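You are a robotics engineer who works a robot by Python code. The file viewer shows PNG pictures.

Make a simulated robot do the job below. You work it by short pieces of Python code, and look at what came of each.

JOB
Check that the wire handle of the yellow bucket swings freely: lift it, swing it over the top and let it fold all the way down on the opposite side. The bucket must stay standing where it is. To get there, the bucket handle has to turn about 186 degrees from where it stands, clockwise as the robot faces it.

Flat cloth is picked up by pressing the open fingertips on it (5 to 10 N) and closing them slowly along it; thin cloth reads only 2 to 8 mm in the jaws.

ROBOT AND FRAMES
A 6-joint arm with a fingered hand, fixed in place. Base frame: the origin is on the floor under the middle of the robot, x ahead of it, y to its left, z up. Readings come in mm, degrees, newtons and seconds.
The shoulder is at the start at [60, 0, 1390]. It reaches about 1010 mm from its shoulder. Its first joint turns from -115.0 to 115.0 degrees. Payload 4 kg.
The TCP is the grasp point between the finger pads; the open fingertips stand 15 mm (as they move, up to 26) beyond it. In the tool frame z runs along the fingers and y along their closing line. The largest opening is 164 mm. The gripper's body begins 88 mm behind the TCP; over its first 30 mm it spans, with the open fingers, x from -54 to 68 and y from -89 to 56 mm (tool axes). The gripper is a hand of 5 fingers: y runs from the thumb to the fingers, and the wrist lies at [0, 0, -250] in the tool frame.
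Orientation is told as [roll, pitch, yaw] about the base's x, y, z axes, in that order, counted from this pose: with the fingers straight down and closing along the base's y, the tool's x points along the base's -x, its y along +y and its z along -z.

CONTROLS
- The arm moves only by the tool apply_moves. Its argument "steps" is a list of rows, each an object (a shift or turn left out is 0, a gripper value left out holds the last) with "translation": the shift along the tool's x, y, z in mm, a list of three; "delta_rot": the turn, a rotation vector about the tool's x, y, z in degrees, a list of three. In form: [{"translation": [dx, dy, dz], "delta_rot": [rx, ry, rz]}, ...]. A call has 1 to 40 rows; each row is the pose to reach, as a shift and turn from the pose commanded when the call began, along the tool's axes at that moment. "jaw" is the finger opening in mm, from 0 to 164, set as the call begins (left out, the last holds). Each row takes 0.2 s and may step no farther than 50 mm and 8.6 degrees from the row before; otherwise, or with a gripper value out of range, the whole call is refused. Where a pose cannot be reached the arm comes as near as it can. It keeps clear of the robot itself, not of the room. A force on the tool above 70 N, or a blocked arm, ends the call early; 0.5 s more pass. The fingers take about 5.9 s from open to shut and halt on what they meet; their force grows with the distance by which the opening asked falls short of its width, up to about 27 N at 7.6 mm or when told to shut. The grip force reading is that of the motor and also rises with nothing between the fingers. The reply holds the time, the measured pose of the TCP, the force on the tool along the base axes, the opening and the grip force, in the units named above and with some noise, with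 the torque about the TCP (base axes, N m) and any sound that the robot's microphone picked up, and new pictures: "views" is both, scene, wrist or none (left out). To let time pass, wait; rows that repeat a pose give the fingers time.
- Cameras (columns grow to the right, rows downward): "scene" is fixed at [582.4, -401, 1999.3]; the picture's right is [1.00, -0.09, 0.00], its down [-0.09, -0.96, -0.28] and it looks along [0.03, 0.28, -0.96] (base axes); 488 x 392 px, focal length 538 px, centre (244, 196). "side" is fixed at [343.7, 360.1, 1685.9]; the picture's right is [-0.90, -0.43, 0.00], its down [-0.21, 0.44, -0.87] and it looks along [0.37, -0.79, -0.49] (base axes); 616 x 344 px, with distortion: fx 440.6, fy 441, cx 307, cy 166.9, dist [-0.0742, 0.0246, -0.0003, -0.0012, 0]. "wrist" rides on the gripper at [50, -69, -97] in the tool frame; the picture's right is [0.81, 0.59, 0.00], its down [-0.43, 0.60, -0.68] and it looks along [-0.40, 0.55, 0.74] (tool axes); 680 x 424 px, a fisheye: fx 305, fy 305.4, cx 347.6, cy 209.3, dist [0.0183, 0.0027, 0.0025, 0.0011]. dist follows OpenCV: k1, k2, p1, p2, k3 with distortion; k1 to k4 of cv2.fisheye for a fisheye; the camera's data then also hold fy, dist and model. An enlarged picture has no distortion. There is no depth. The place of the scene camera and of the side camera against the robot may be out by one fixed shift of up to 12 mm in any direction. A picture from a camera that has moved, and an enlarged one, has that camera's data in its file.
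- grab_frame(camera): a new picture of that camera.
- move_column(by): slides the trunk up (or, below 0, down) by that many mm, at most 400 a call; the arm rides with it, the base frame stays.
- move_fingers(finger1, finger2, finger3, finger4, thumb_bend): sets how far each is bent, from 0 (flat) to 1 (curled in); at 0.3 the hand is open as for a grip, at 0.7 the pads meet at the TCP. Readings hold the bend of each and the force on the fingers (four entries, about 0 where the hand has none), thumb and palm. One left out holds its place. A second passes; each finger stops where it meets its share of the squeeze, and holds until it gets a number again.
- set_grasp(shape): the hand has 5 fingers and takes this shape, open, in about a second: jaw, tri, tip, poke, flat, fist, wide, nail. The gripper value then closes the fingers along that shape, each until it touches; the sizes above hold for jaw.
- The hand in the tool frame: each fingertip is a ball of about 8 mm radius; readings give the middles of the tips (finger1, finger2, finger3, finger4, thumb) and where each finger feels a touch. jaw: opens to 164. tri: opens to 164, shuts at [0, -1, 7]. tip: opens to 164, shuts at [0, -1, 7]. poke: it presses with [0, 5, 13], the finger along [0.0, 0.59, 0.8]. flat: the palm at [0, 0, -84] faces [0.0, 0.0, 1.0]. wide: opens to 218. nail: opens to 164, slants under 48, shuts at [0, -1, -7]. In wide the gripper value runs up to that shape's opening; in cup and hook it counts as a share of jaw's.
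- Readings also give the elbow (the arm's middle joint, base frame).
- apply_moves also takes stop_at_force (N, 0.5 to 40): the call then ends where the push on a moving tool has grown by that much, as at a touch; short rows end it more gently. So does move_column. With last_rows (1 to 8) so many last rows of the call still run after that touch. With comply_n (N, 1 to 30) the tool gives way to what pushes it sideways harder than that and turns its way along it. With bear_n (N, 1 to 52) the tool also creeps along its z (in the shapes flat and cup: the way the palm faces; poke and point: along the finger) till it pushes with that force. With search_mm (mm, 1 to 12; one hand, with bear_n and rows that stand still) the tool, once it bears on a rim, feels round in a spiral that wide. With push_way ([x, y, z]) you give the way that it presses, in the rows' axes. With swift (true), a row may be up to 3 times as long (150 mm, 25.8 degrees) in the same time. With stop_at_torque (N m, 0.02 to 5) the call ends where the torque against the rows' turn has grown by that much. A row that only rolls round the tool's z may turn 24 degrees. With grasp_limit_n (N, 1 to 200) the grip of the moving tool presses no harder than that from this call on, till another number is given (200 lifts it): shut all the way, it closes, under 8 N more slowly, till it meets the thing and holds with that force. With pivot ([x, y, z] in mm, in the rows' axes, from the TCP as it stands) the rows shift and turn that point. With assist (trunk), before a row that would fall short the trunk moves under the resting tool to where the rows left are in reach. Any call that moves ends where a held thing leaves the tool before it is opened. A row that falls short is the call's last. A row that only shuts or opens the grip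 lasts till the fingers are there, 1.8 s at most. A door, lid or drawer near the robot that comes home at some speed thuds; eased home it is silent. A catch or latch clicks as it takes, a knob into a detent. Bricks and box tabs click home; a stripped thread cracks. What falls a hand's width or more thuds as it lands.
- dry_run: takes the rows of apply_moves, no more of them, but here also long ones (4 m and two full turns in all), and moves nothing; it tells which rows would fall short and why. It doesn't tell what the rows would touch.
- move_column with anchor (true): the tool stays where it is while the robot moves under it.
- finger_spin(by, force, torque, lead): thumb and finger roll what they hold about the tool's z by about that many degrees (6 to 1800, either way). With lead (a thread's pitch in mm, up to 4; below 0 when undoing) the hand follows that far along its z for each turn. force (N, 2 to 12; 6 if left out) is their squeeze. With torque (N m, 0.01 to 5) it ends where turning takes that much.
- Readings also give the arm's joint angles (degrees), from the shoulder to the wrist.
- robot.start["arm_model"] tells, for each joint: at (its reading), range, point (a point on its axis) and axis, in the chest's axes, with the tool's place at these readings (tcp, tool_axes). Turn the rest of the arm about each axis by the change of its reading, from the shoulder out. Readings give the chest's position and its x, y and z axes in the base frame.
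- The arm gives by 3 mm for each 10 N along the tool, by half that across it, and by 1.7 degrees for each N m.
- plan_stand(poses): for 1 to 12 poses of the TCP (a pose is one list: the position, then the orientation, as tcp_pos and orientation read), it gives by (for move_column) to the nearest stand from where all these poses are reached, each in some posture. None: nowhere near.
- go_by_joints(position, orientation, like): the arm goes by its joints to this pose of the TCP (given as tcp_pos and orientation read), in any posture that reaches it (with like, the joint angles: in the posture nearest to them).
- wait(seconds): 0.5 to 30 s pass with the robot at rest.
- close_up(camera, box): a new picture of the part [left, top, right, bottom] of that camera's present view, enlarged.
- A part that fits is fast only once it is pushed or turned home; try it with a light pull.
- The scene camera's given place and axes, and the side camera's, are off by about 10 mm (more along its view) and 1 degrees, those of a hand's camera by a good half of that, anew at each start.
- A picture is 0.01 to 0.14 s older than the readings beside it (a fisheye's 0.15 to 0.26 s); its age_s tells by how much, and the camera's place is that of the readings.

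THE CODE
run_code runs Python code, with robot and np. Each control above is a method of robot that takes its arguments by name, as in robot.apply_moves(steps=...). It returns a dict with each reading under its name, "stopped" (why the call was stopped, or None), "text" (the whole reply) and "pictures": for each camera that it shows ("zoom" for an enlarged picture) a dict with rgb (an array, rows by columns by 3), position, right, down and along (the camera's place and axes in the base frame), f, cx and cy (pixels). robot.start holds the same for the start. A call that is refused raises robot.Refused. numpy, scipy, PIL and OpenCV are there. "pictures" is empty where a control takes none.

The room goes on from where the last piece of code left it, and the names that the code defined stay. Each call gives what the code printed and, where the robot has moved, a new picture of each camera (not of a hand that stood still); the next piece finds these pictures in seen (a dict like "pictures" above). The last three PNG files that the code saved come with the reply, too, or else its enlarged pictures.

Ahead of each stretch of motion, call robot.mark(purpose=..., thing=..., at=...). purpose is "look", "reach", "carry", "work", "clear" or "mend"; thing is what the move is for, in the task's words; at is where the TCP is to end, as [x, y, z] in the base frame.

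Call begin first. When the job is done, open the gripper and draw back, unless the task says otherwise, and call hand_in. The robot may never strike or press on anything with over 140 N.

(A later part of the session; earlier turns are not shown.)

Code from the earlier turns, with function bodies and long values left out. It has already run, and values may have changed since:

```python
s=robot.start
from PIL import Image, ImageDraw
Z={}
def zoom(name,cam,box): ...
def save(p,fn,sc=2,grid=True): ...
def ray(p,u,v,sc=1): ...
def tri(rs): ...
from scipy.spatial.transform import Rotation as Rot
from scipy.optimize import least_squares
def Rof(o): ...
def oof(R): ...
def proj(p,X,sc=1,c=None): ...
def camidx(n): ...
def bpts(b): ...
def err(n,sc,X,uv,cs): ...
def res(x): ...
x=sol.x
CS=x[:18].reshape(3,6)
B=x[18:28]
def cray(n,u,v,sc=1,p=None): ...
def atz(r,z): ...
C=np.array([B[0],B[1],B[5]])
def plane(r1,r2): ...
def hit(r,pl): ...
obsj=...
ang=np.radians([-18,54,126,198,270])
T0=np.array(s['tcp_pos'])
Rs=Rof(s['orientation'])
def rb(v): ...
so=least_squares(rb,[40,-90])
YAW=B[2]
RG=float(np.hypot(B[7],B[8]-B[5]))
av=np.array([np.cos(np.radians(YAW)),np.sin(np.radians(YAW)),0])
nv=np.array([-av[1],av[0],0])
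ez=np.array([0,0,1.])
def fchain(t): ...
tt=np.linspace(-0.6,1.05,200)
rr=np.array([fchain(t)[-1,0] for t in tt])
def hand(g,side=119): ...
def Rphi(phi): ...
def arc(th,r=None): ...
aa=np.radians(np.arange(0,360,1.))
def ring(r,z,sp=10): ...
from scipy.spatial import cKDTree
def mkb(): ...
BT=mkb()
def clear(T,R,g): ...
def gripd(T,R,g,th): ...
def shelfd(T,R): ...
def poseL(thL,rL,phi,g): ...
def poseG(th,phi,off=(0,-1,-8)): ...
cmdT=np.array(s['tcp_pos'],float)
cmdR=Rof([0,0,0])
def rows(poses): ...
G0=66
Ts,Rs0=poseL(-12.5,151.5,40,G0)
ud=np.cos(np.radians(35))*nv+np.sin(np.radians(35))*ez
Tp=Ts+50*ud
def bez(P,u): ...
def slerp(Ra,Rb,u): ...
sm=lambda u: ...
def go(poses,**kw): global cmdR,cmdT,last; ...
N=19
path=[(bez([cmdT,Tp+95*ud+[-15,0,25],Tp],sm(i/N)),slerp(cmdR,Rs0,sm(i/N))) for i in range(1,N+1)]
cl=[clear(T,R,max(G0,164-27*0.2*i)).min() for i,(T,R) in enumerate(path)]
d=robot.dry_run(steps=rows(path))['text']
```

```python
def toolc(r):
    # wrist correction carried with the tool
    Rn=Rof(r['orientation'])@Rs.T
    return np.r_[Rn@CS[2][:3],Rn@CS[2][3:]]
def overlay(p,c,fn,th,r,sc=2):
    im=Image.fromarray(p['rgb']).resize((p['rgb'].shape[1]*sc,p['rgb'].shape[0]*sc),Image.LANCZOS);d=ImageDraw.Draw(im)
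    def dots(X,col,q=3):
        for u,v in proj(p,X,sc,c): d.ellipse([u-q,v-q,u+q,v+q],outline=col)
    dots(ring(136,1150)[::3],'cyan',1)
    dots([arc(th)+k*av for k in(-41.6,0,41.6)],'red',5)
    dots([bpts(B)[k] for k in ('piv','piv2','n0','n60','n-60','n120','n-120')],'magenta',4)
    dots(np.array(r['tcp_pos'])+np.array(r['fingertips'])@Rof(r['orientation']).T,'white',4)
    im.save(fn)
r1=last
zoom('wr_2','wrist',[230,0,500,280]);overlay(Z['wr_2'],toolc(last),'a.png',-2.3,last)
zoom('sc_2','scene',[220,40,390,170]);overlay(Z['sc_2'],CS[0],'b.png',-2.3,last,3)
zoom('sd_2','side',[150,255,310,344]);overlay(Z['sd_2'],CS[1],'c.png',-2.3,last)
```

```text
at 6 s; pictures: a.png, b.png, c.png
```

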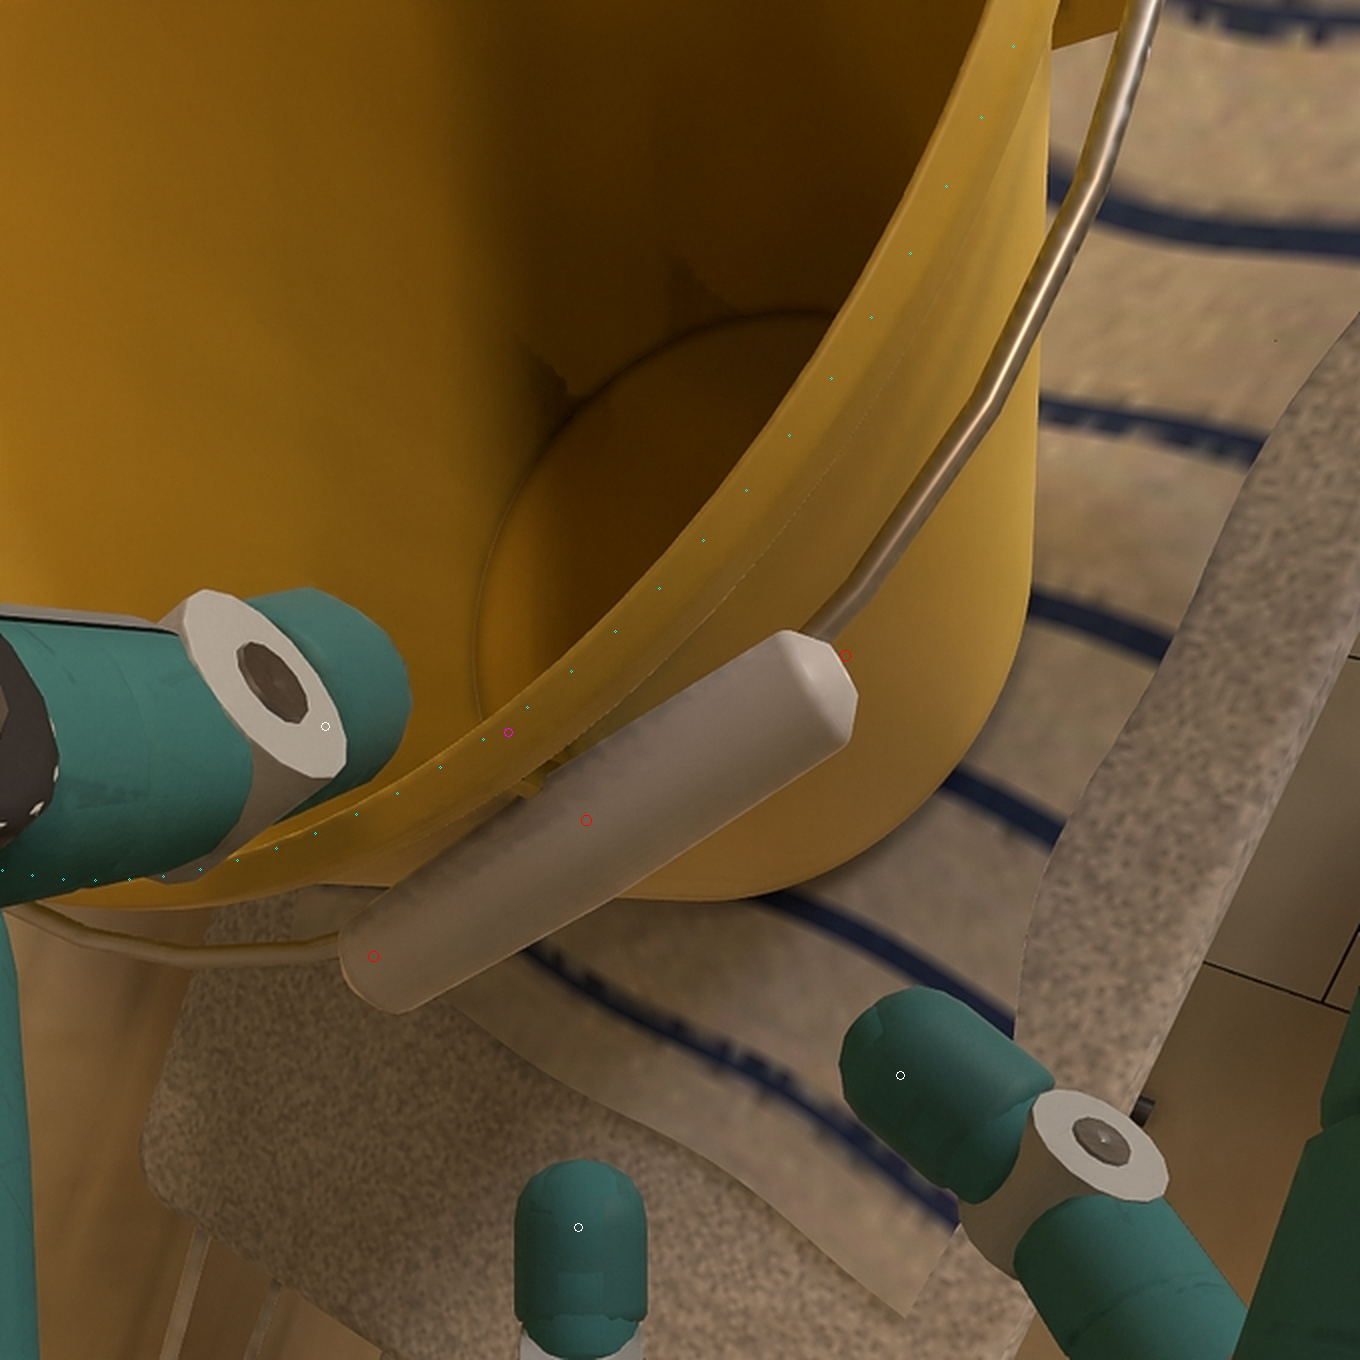

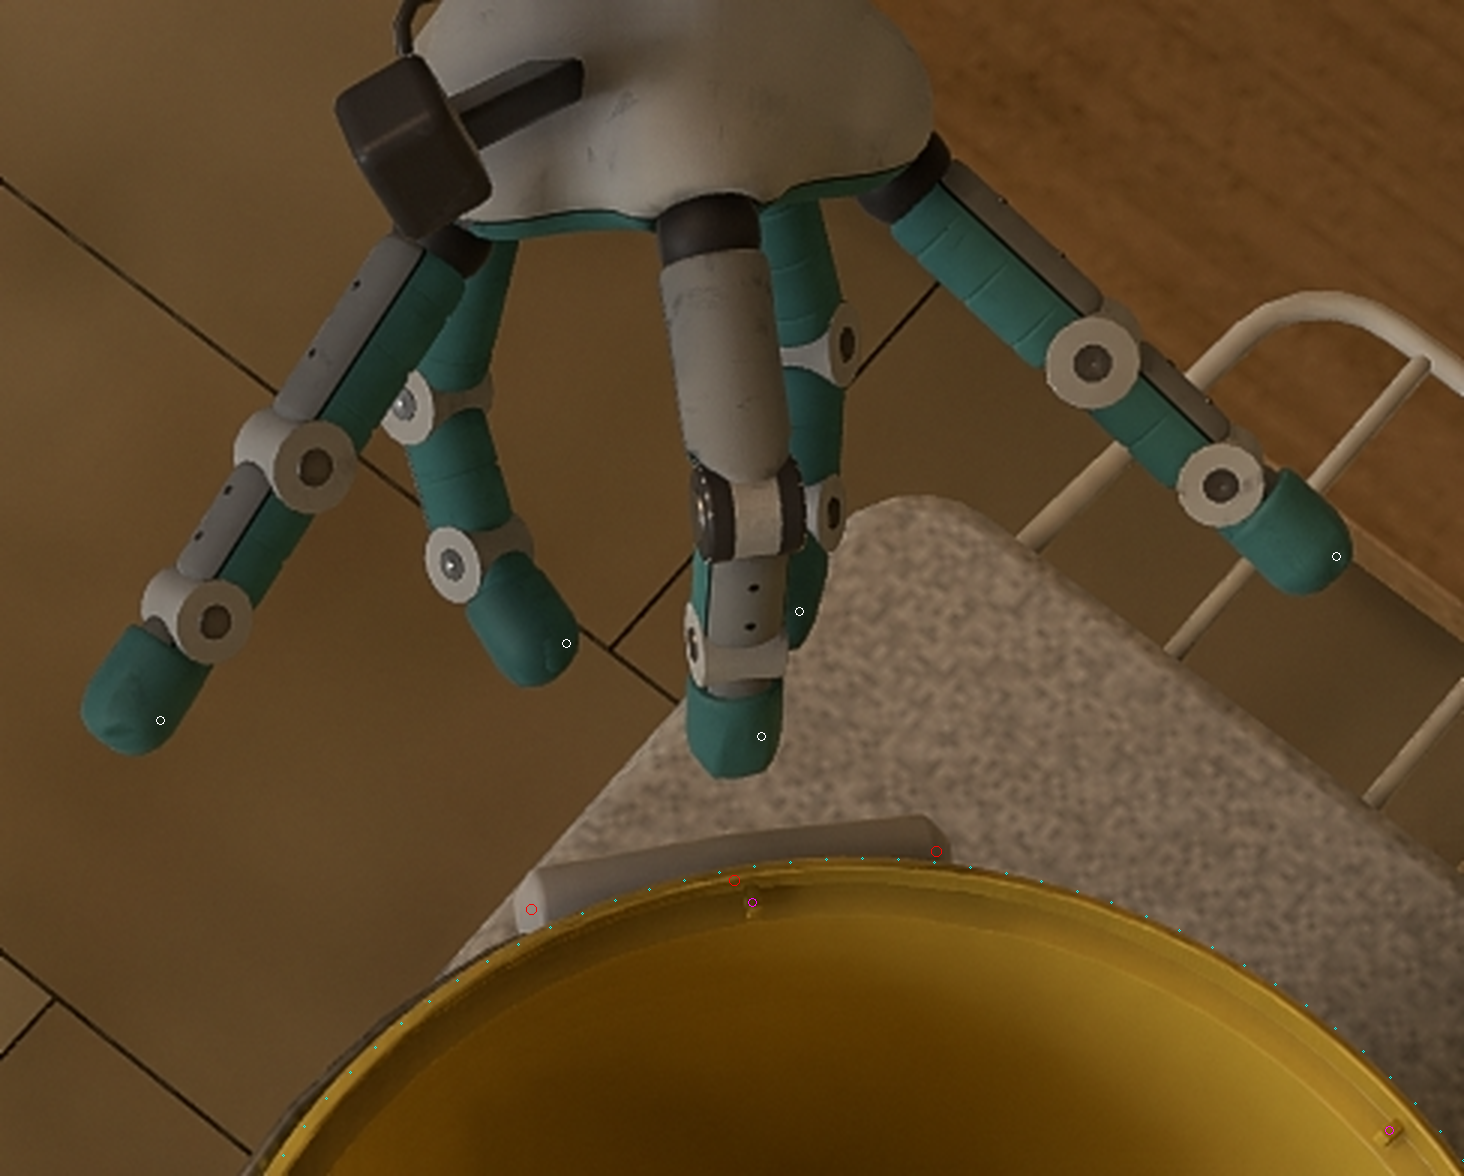

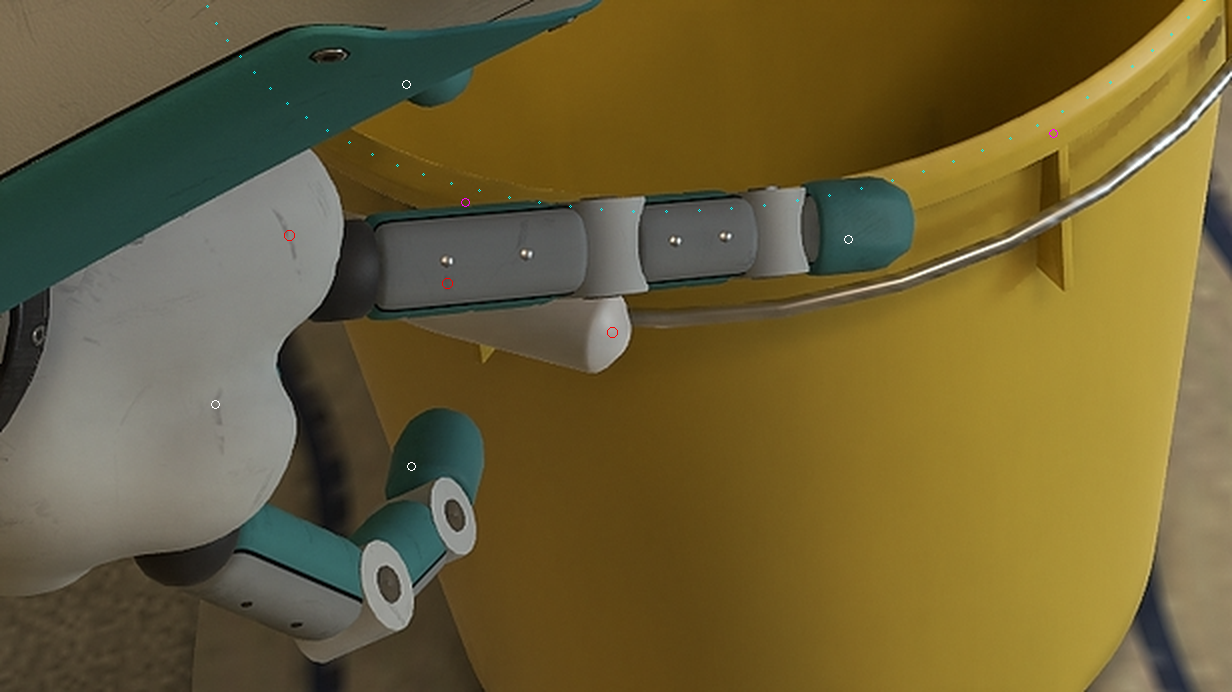

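```python
R1=Rof(r1['orientation']);T1=np.array(r1['tcp_pos']);tips1=T1+np.array(r1['fingertips'])@R1.T
known2=[('sc_2',3,tips1[0],(130,710)),('sc_2',3,tips1[1],(534,643)),('sc_2',3,tips1[3],(1306,549)),('sc_2',3,tips1[4],(733,734)),
('sd_2',2,tips1[0],(872,223)),('sd_2',2,tips1[1],(441,447))]
bobs2=[('wr_2',2,'gn',(818,684),0.7),('wr_2',2,'gf',(372,966),1.2)]
Rn=R1@Rs.T
def res2(x):
    r=list(res(x));cs=x[:18].reshape(3,6).copy();P=bpts(x[18:28])
    for i in range(18,36): r[i]*=0.6
    for n,sc,X,uv in known2:r+=list(err(n,sc,X,uv,cs)/0.8)
    cs[2]=np.r_[Rn@cs[2][:3],Rn@cs[2][3:]]
    for n,sc,k,uv,w in bobs2:r+=list(err(n,sc,P[k],uv,cs)/w)
    for X,uv in [(tips1[1],(908,1056)),(tips1[2],(582,1222))]:r+=list(err('wr_2',2,X,uv,cs)/0.8)
    return np.array(r)
sol=least_squares(res2,x,loss='soft_l1');x=sol.x
CS=x[:18].reshape(3,6);B=x[18:28];print(CS);print(B);print(sol.fun[18:36],sol.fun[-20:])
print(np.sqrt(np.diag(np.linalg.inv(sol.jac.T@sol.jac)))[18:28])
C=np.array([B[0],B[1],B[5]])
for z in (1145,1147,1149,1151):
    print(z,[round(float(np.linalg.norm(atz(cray(n,u,v,sc),z)[:2]-C[:2])),1) for n,sc,u,v in [('sc',3,700,121),('sc',3,1000,204),('sc',3,1217,600),('sc',3,1140,852),('sc',3,278,560),('sc',3,840,1067),('sd',2,400,153),('sd',2,500,97),('sd',2,880,160),('sd',2,740,70),('wr',2,600,1194),('wr',2,860,1110),('wr',2,941,920)]])
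for ob in ([('sc_2',3,1,(404,404),-1),('sd_2',2,1,(389,585),-1),('sc_2',3,2,(847,342),1)],[('sc_2',3,1,(451,565),-1),('sd_2',2,1,(455,515),-1),('sc_2',3,2,(833,512),1)]):
    def rj(v):
        r=[]
        for n,sc,f,uv,sg in ob:
            e=np.array([np.cos(ang[f]),np.sin(ang[f]),0]);t=np.array([-e[1],e[0],0])
            r+=list(err(n,sc,T1+R1@(v[0]*e+sg*v[2]*t+[0,0,v[1]]),uv,CS))
        return r
    so=least_squares(rj,[70,-40,10]);print(so.x,so.fun)
```

```text
[[ 3.19 -8.59  6.06 -0.95 -0.77  0.11]
 [ 5.13 -8.63 -7.11  0.71 -0.09 -0.5 ]
 [ 1.39  2.89  0.43 -0.15  0.26 -0.46]]
[ 746.64 -213.27    3.95 1134.32  134.14 1125.62  145.47  144.35 1119.39
   84.1 ]
[-0.51 -0.05 -0.31  0.1   0.15  0.05  0.12  0.25  0.79 -0.21  0.17 -0.08
 -0.43 -0.38  0.25 -0.17  1.25  0.21] [ 1.28  1.79  0.84 -1.07 -1.01  0.51  0.01 -0.65 -0.03  0.06 -0.33  0.66
  0.31  0.36 -0.46  0.94 -0.2   0.51  0.34 -0.99]
[0.95 0.74 0.21 1.49 0.47 1.4  0.69 0.62 1.24 1.18]
1145 [137.5, 136.6, 137.1, 138.8, 139.2, 148.8, 135.6, 137.0, 136.0, 145.6, 135.8, 138.6, 140.5]
1147 [136.7, 135.7, 136.5, 138.5, 139.2, 148.9, 133.6, 134.1, 135.0, 142.8, 133.8, 137.9, 140.9]
1149 [135.9, 134.8, 135.9, 138.3, 139.3, 149.0, 131.5, 131.3, 134.0, 140.0, 131.8, 137.3, 141.3]
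1151 [135.2, 133.9, 135.3, 138.0, 139.3, 149.1, 129.6, 128.4, 133.0, 137.2, 129.8, 136.6, 141.7]
[ 65.1  -42.64   9.09] [-0.4  -0.33  0.55 -0.15 -0.83  0.07]
[ 55.67 -10.03   8.51] [ 0.   -0.16  0.47 -0.03 -0.43 -0.08]
at 6 s; pictures: none, as the robot has not moved
```

```python
YAW=B[2];RG=float(np.hypot(B[7],B[8]-B[5]));TH0=np.degrees(np.arctan2(B[8]-B[5],B[7]))
av=np.array([np.cos(np.radians(YAW)),np.sin(np.radians(YAW)),0]);nv=np.array([-av[1],av[0],0])
def fchain(t):
    K=np.array([[45,42,40],[33,19.8,13.3],[23,-16,-43],[-1,-31,-51]])
    a=np.radians([np.interp(t,[-0.6,0,0.6,1],K[:,i]) for i in range(3)]);P=[np.array([44.,-91.9])]
    for l,q in zip([54,33.3,22.6],a):P.append(P[-1]+l*np.array([np.sin(q),np.cos(q)]))
    return np.array(P)
tt=np.linspace(-0.6,1,200);rr=np.array([fchain(t)[-1,0] for t in tt])
ZR=1144.8
def mkb(): return cKDTree(np.vstack([ring(138.3,ZR-1),ring(138.3,ZR-8),ring(134,ZR+1)]+[ring(129-(ZR-15-z)*.12,z,max(0,10-(ZR-z)*.2)) for z in range(1040,1135,4)]))
BT=mkb()
Ts,Rs0=poseL(-12,152.5,40,G0);print(Ts,RG,TH0,hand(G0)[1,-1],hand(13)[:,-1])
N=6
path=[(bez([cmdT,Ts+26*(np.cos(np.radians(20))*nv+np.sin(np.radians(20))*ez),Ts],sm(i/N)),slerp(cmdR,Rs0,i/N)) for i in range(1,N+1)]
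for T,R in path: print(T,clear(T,R,G0),gripd(T,R,G0,TH0))
if min(min(clear(T,R,G0).min(),gripd(T,R,G0,TH0).min()) for T,R in path)>5:
    robot.mark(purpose='reach',thing='wire handle of the yellow bucket',at=[float(v) for v in Ts])
    r=go(path)
    zoom('wr_3','wrist',[200,40,540,380]);overlay(Z['wr_3'],toolc(last),'a.png',TH0,last)
    zoom('sd_3','side',[150,255,310,344]);overlay(Z['sd_3'],CS[1],'c.png',TH0,last)
```

```text
[ 737.48  -80.74 1123.52] 144.48264548476772 -2.4715006896345333 [24.1  33.17  6.53] [[ 113.17  -36.77  -11.66]
 [   8.52   11.73    6.05]
 [  -8.52   11.73    6.05]
 [-113.17  -36.77  -11.66]
 [  -0.    -14.5     6.05]]
[ 728.35  -36.81 1158.48] [72.09 49.62 48.31 67.42 33.19] [92.73 31.58 31.78 84.98 47.83]
[ 731.14  -45.4  1148.53] [59.48 43.29 42.47 56.36 21.63] [82.22 21.93 22.09 77.25 38.31]
[ 734.04  -56.71 1137.8 ] [44.91 38.24 37.92 43.49 12.43] [70.28 12.55 12.66 68.13 30.79]
[ 736.14  -68.19 1129.58] [32.36 29.42 29.34 32.1  14.24] [60.74  7.56  7.62 60.17 29.6 ]
[ 737.19  -77.13 1124.95] [24.06 21.1  21.13 24.15 21.09] [55.14  6.97  6.98 55.1  32.63]
[ 737.48  -80.74 1123.52] [21.11 17.74 17.74 21.11 24.38] [53.36  7.43  7.43 53.36 34.59]
time: 7.4
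tcp_pos: [736.1, -80.7, 1123.7]
orientation: [-49.8, 0.3, 4.0]
contact_force: [0.7, 0.7, 0.3]
wrist_torque: [-0.04, 0.01, -0.01]
finger_gap: 65.9
grip_force: 0.0
shape: tri
bend: [0.0, 0.54, 0.54, 0.0, 0.54]
finger forces: [0.0, 0.0, 0.1, 0.1, 0.0, 0.0]
fingertips: [[112.8, -37.1, -10.5], [24.3, 32.8, 5.9], [-24.0, 33.1, 6.0], [-113.0, -36.3, -10.9], [0.0, -40.4, 7.5]]
joint angles: [-9.2, 63.2, 0.0, 66.3, -54.4, 69.0, -55.5]
elbow: [386.8, 53.8, 1514.7]
joints allow a turn about the tool's z of: [220.0, -110.0]
trunk travel left (down, up): [-918.0, 72.0]
chest position: [2.8, 1.4, 1389.8]
chest axes: [[1.0, 0.0, -0.0023], [0.0, 1.0, -0.0011], [0.0023, 0.0011, 1.0]]
aim [ 737.48  -80.74 1123.52] [-50.     0.     3.95]
at 7 s; pictures: scene, wrist, side, a.png, c.png
```

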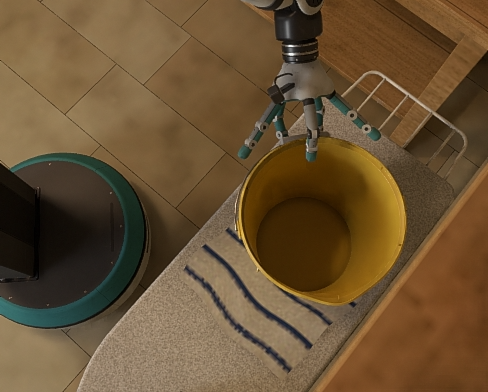

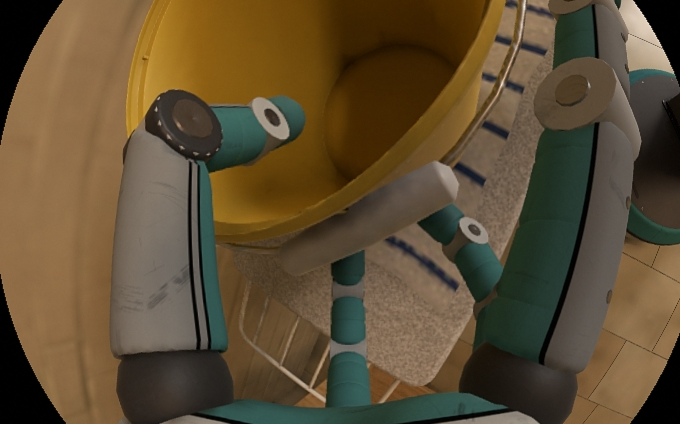

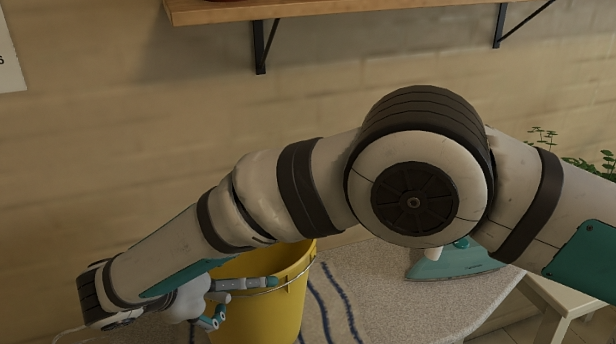

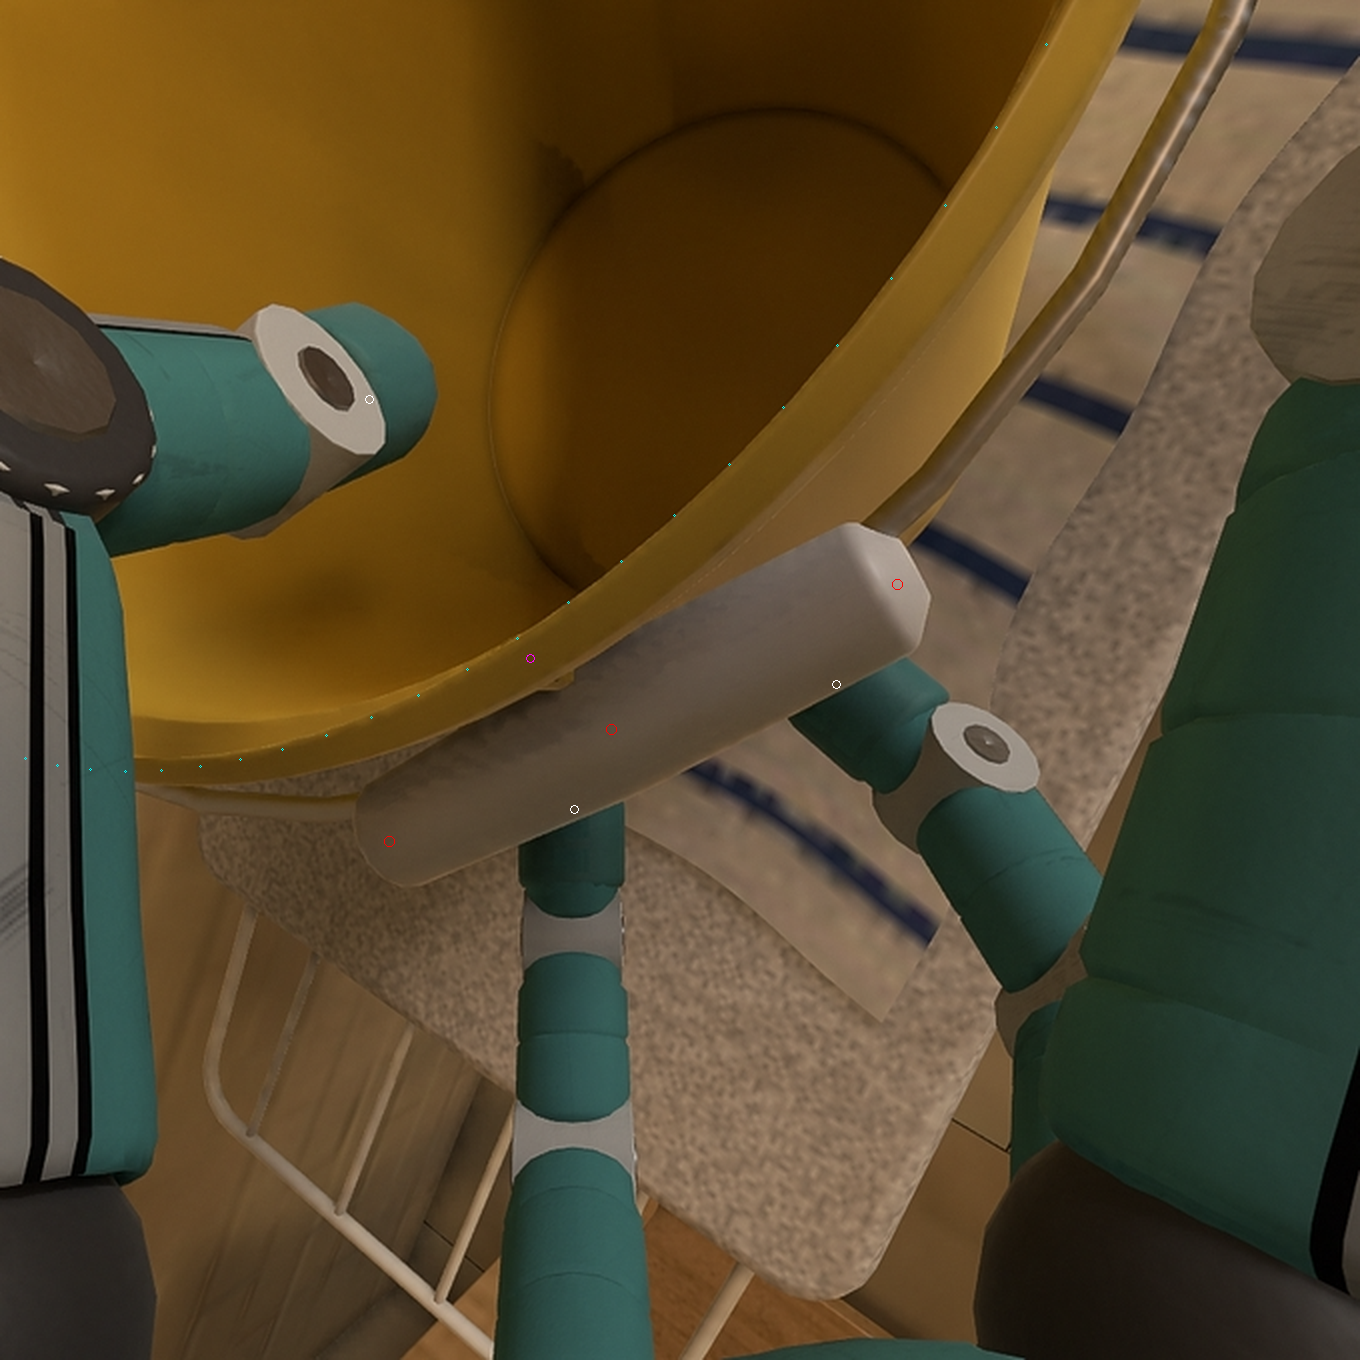

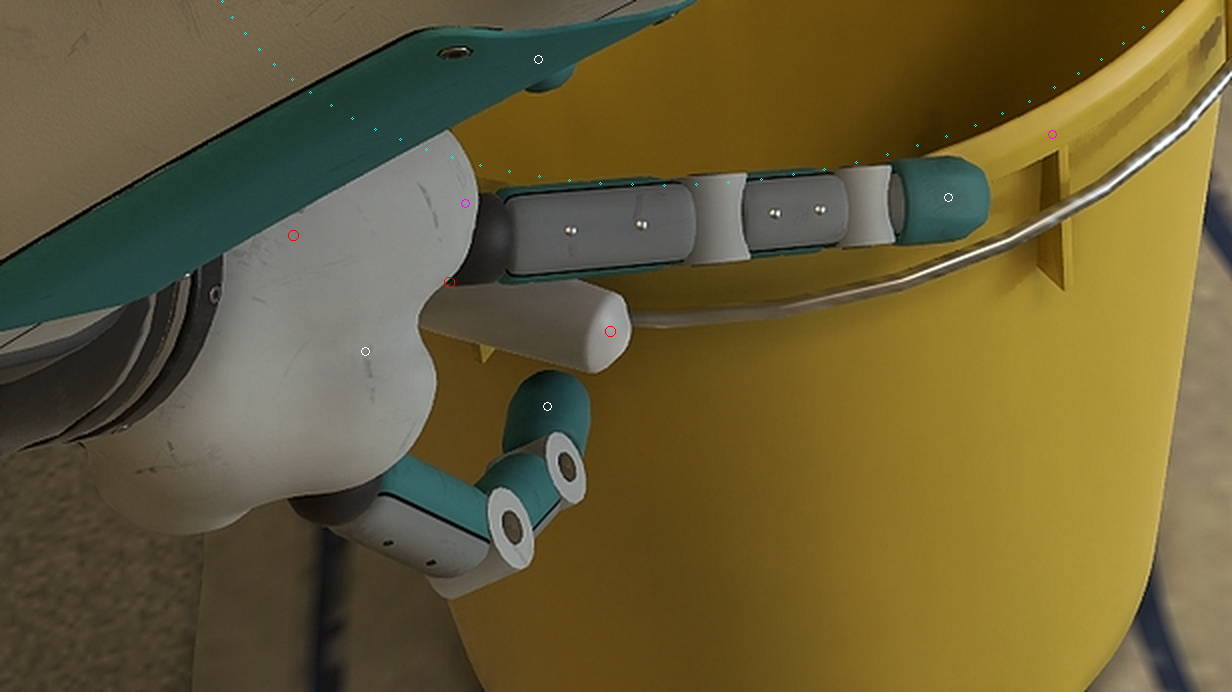

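```python
plan=[(-10,152.2),(-7,152),(-4,152),(0,152),(4,152),(8,152),(12,151.5),(16,148),(20,142),(23.5,136),(26,132),(27,131)]
path=[poseL(a,b,40+max(0,a-12)*0.15,G0) for a,b in plan]
for T,R in path: print(T,clear(T,R,G0))
robot.mark(purpose='work',thing='wire handle of the yellow bucket',at=[float(v) for v in path[-1][0]])
r=go(path,stop_at_force=4)
def overlay(p,c,fn,th,r,sc=2):
    im=Image.fromarray(p['rgb']).resize((p['rgb'].shape[1]*sc,p['rgb'].shape[0]*sc),Image.LANCZOS);d=ImageDraw.Draw(im)
    def dots(X,col,q=3):
        for u,v in proj(p,X,sc,c): d.ellipse([u-q,v-q,u+q,v+q],outline=col)
    dots(ring(138,ZR)[::3],'cyan',1)
    dots([arc(th)+k*av for k in(-42,0,42)],'red',5)
    dots([bpts(B)[k] for k in ('piv','piv2','n0','n60','n-60','n120','n-120')],'magenta',4)
    dots(np.array(r['tcp_pos'])+np.array(r['fingertips'])@Rof(r['orientation']).T,'white',4)
    im.save(fn)
zoom('wr_4','wrist',[200,40,540,380]);overlay(Z['wr_4'],toolc(last),'a.png',31,last)
zoom('sc_4','scene',[215,115,425,325]);overlay(Z['sc_4'],CS[0],'b.png',31,last)
```

```text
[ 737.43  -80.02 1128.8 ] [24.58 17.85 17.85 24.58 24.88]
[ 737.36  -79.04 1136.7 ] [30.5  17.88 17.88 30.5  27.24]
[ 737.31  -78.28 1144.62] [36.94 17.69 17.69 36.94 31.25]
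[ 737.29  -77.91 1155.22] [45.96 10.69 10.69 45.96 38.64]
[ 737.31  -78.28 1165.83] [55.23  6.74  6.74 55.23 47.48]
[ 737.39  -79.39 1176.38] [64.47  5.95  5.95 64.47 57.15]
[ 737.55  -81.71 1186.72] [73.35  9.33  9.33 73.35 67.42]
[ 737.98  -87.93 1195.85] [80.42 14.56 14.56 80.42 78.2 ]
[ 738.61  -97.04 1203.44] [86.16 19.93 19.93 86.16 89.12]
[ 739.23 -106.01 1208.95] [90.54 26.05 26.05 90.54 98.42]
[ 739.66 -112.26 1212.47] [ 93.56  30.23  30.23  93.56 104.78]
[ 739.8  -114.25 1214.03] [ 94.99  32.04  32.04  94.99 107.17]
time: 12.1
tcp_pos: [738.5, -114.8, 1213.2]
orientation: [-47.9, 0.2, 4.2]
contact_force: [-0.1, 0.7, 0.0]
wrist_torque: [-0.02, -0.01, 0.0]
finger_gap: 65.8
grip_force: 0.1
shape: tri
bend: [0.0, 0.54, 0.54, 0.0, 0.54]
finger forces: [0.0, 0.2, 0.2, 0.1, 0.0, 0.0]
fingertips: [[112.8, -37.1, -10.5], [24.0, 33.5, 6.3], [-24.0, 33.1, 6.0], [-113.0, -36.3, -10.9], [0.0, -40.4, 7.5]]
joint angles: [-5.9, 53.2, 0.0, 69.6, -52.1, 69.9, -63.5]
elbow: [363.8, 35.2, 1572.4]
joints allow a turn about the tool's z of: [230.0, -100.0]
trunk travel left (down, up): [-918.0, 72.0]
chest position: [2.6, 1.1, 1389.8]
chest axes: [[1.0, 0.0, -0.0022], [0.0, 1.0, -0.0009], [0.0022, 0.0009, 1.0]]
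aim [ 739.8  -114.25 1214.03] [-47.75   0.     3.95]
at 12 s; pictures: scene, wrist, side, a.png, b.png
```

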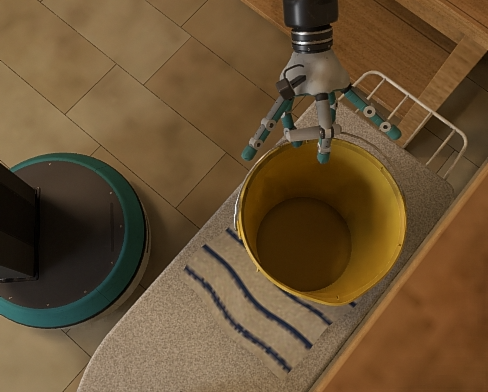

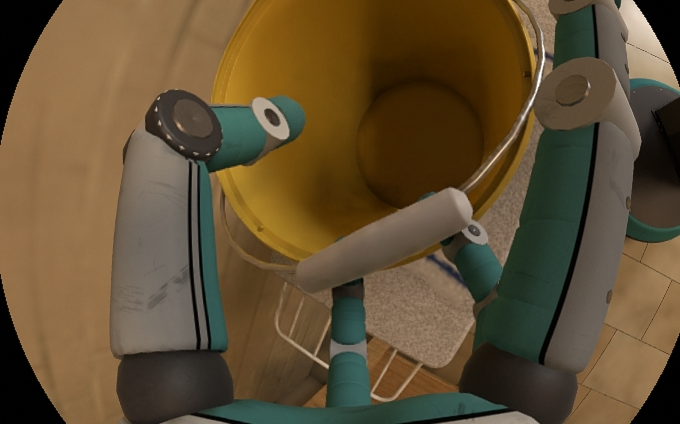

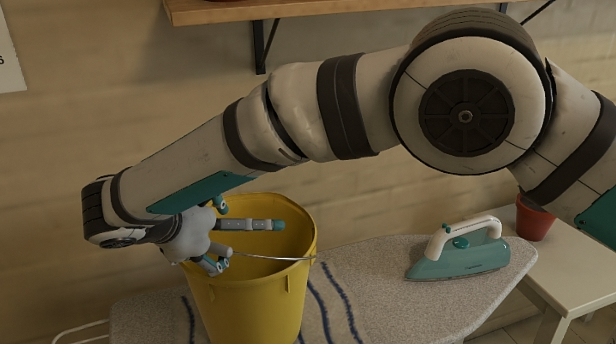

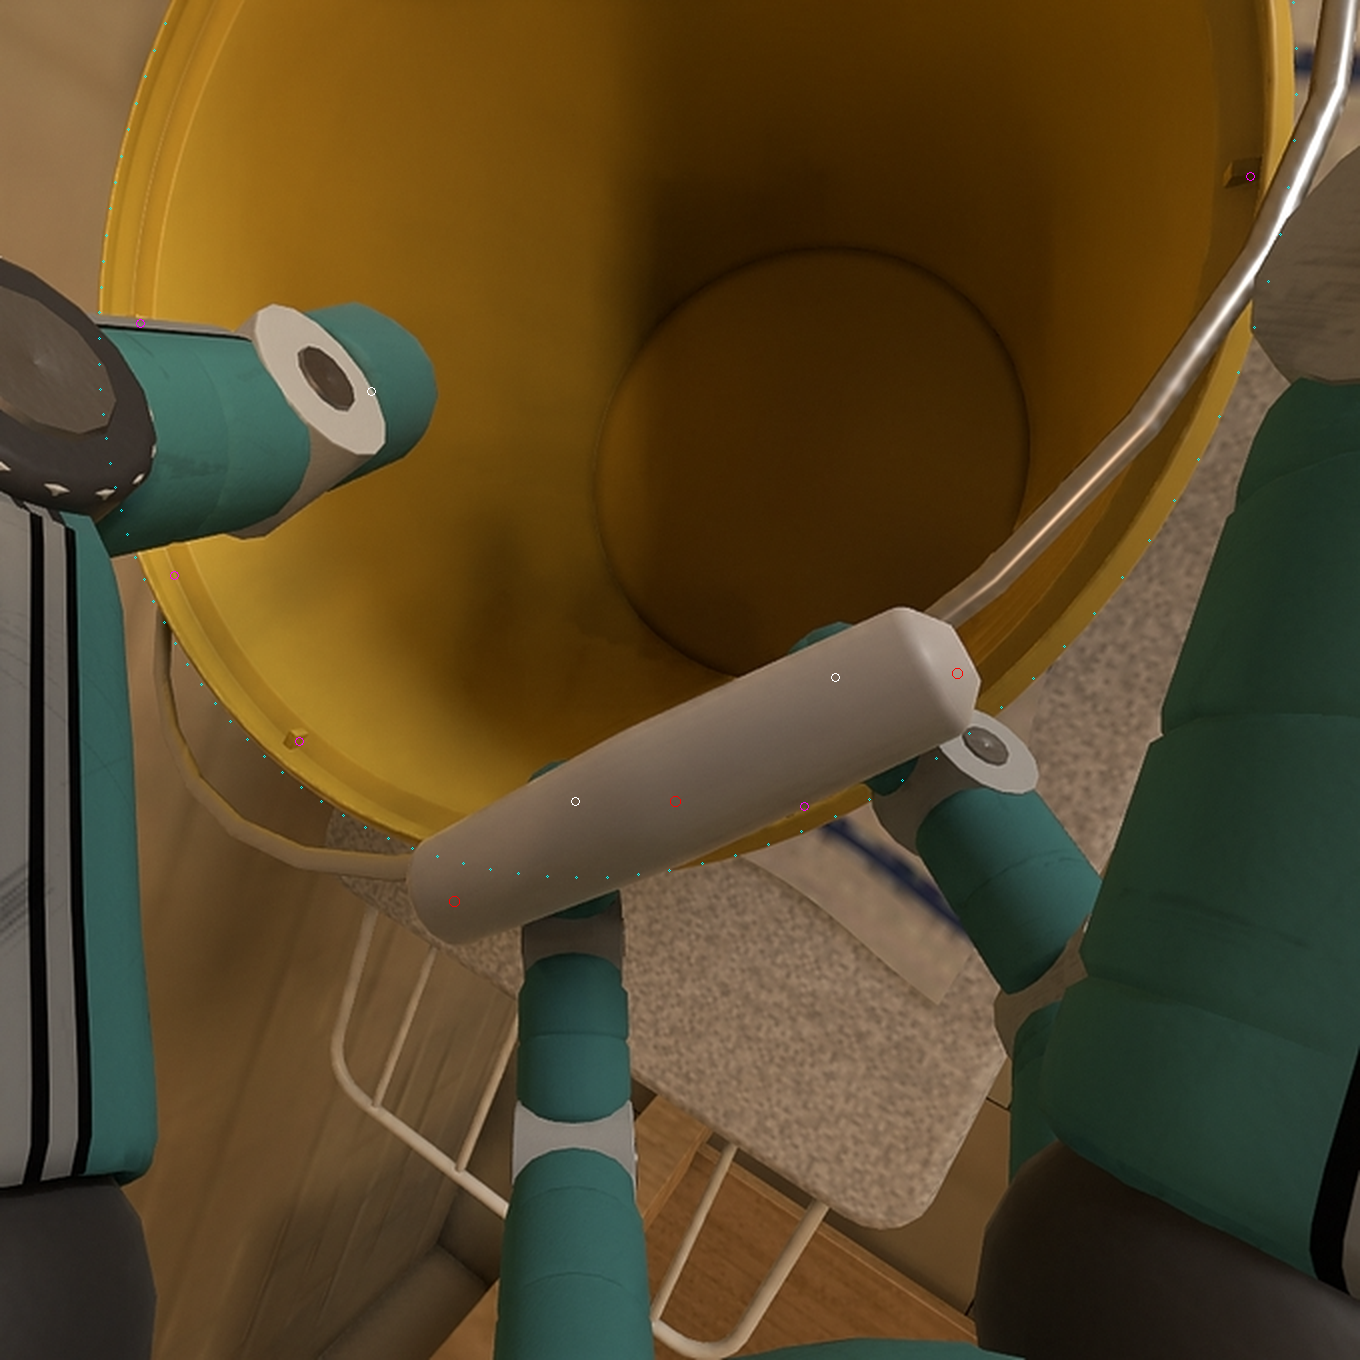

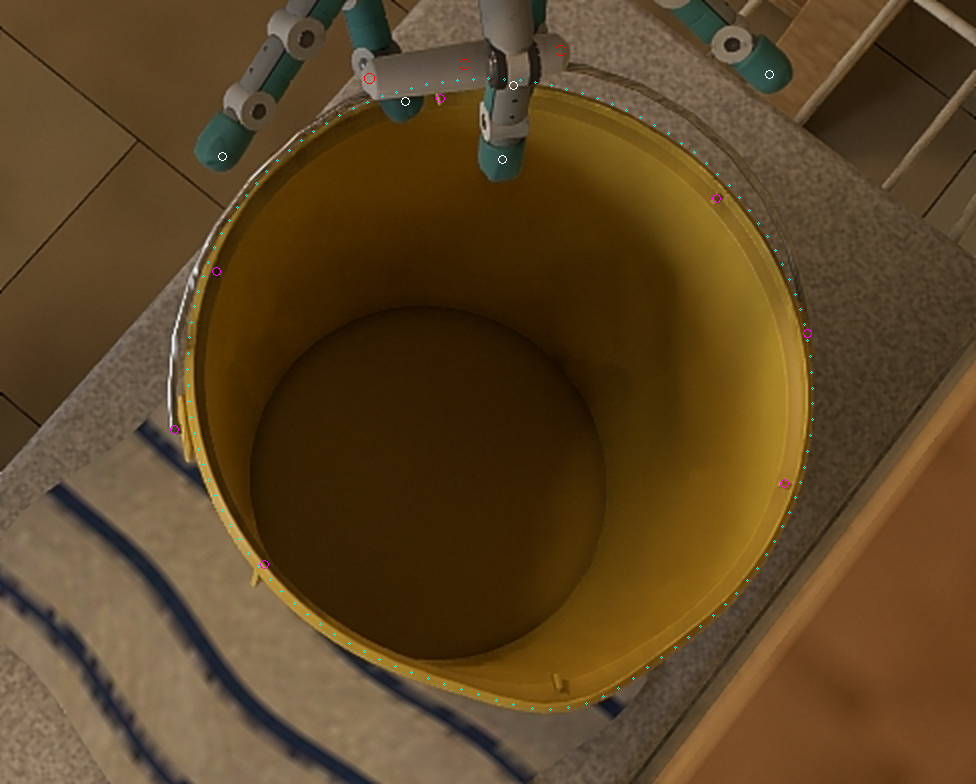

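```python
off0=cmdR.T@(arc(31.5)-cmdT);print(off0)
GC=14;offF=np.array([0,-0.5,-10.5]);phi0=oof(cmdR)[0]+90
N=22
w=np.minimum(np.minimum(np.arange(1,N+1)/3,1),np.arange(N,0,-1)/3);ths=31.5+(124-31.5)*np.cumsum(w)/w.sum()
path=[]
for i,th in enumerate(ths):
    u=min(1,(i+1)/10);v=min(1,(th-31.5)/(100-31.5))
    phi=phi0+(70-phi0)*np.sin(v*np.pi/2)
    path.append(poseG(th,phi,off0*(1-u)+offF*u))
    T,R=path[-1];print(round(th,1),round(phi,1),T,gripd(T,R,G0+(GC-G0)*u,th)[[1,4]],round(shelfd(T,R)))
d=robot.dry_run(steps=rows(path))['text'];print(d)
if 'every row' in d and min(shelfd(*p) for p in path)>100:
    robot.mark(purpose='work',thing='wire handle of the yellow bucket',at=[float(v) for v in path[-1][0]])
    r=go(path,jaw=GC,grasp_limit_n=8)
    zoom('wr_5','wrist',[200,20,540,360]);overlay(Z['wr_5'],toolc(last),'a.png',124,last)
    zoom('sd_5','side',[130,100,400,344]);overlay(Z['sd_5'],CS[1],'b.png',124,last,3)
```

```text
[-0.   25.66 -9.03]
33.0 43.2 [ 739.84 -114.86 1214.9 ] [-2.51 44.94] 335
36.1 45.2 [ 740.05 -117.86 1218.58] [-1.78 40.01] 325
40.8 48.1 [ 740.44 -123.61 1224.78] [-1.11 35.12] 309
45.4 50.9 [ 740.87 -129.83 1230.56] [-0.48 30.26] 293
50.0 53.7 [ 741.33 -136.5  1235.88] [ 0.1  25.46] 278
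54.6 56.3 [ 741.82 -143.58 1240.71] [ 0.63 20.74] 263
59.2 58.7 [ 742.34 -151.05 1245.  ] [ 1.1  16.12] 248
63.9 61.0 [ 742.88 -158.86 1248.7 ] [ 1.48 11.66] 234
68.5 63.1 [ 743.44 -167.   1251.77] [1.82 7.42] 221
73.1 64.9 [ 744.02 -175.42 1254.16] [2.12 3.56] 208
77.8 66.5 [ 744.78 -186.41 1256.98] [2.12 3.56] 194
82.4 67.8 [ 745.56 -197.65 1258.91] [2.12 3.56] 181
87.0 68.8 [ 746.35 -209.05 1259.93] [2.12 3.56] 169
91.6 69.5 [ 747.14 -220.56 1260.03] [2.12 3.56] 158
96.2 69.9 [ 747.94 -232.09 1259.21] [2.12 3.56] 148
100.9 70.0 [ 748.73 -243.58 1257.47] [2.12 3.56] 140
105.5 70.0 [ 749.51 -254.9  1254.81] [2.12 3.56] 132
110.1 70.0 [ 750.28 -265.98 1251.24] [2.12 3.56] 125
114.8 70.0 [ 751.02 -276.73 1246.79] [2.12 3.56] 118
119.4 70.0 [ 751.74 -287.09 1241.48] [2.12 3.56] 113
122.5 70.0 [ 752.2  -293.74 1237.49] [2.12 3.56] 110
124.0 70.0 [ 752.42 -296.99 1235.36] [2.12 3.56] 109
every row is in reach
fingertips at the last pose, as now bent (base frame): [[641.0, -336.0, 1258.0], [725.0, -269.0, 1218.0], [773.0, -267.0, 1218.0], [866.0, -320.0, 1258.0], [754.0, -338.0, 1242.0]]
time: 17.5
tcp_pos: [750.8, -297.9, 1235.0]
orientation: [-20.0, 0.0, 4.1]
contact_force: [-0.2, -0.3, -0.8]
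wrist_torque: [0.01, 0.0, -0.03]
finger_gap: 16.4
grip_force: 7.9
shape: tri
bend: [0.2, 0.7, 0.7, 0.2, 0.67]
finger forces: [0.0, 0.0, 0.1, 0.1, 0.6, 0.1]
fingertips: [[96.1, -31.4, 1.6], [6.7, 9.0, 2.5], [-7.0, 9.3, 3.4], [-96.3, -31.5, 2.1], [-0.1, -8.2, 2.1]]
touch: [-, -, -, -, [0.6, -6.0, -6.9]]
joint angles: [17.3, 56.4, 0.0, 50.6, -20.3, 66.5, -104.3]
elbow: [361.1, -94.2, 1550.7]
joints allow a turn about the tool's z of: [270.0, -60.0]
trunk travel left (down, up): [-918.0, 72.0]
chest position: [4.7, 0.4, 1389.0]
chest axes: [[1.0, 0.0, -0.0024], [0.0, 1.0, 0.0001], [0.0024, -0.0001, 1.0]]
aim [ 752.42 -296.99 1235.36] [-20.     0.     3.95]
at 18 s; pictures: scene, wrist, side, a.png, b.png
```

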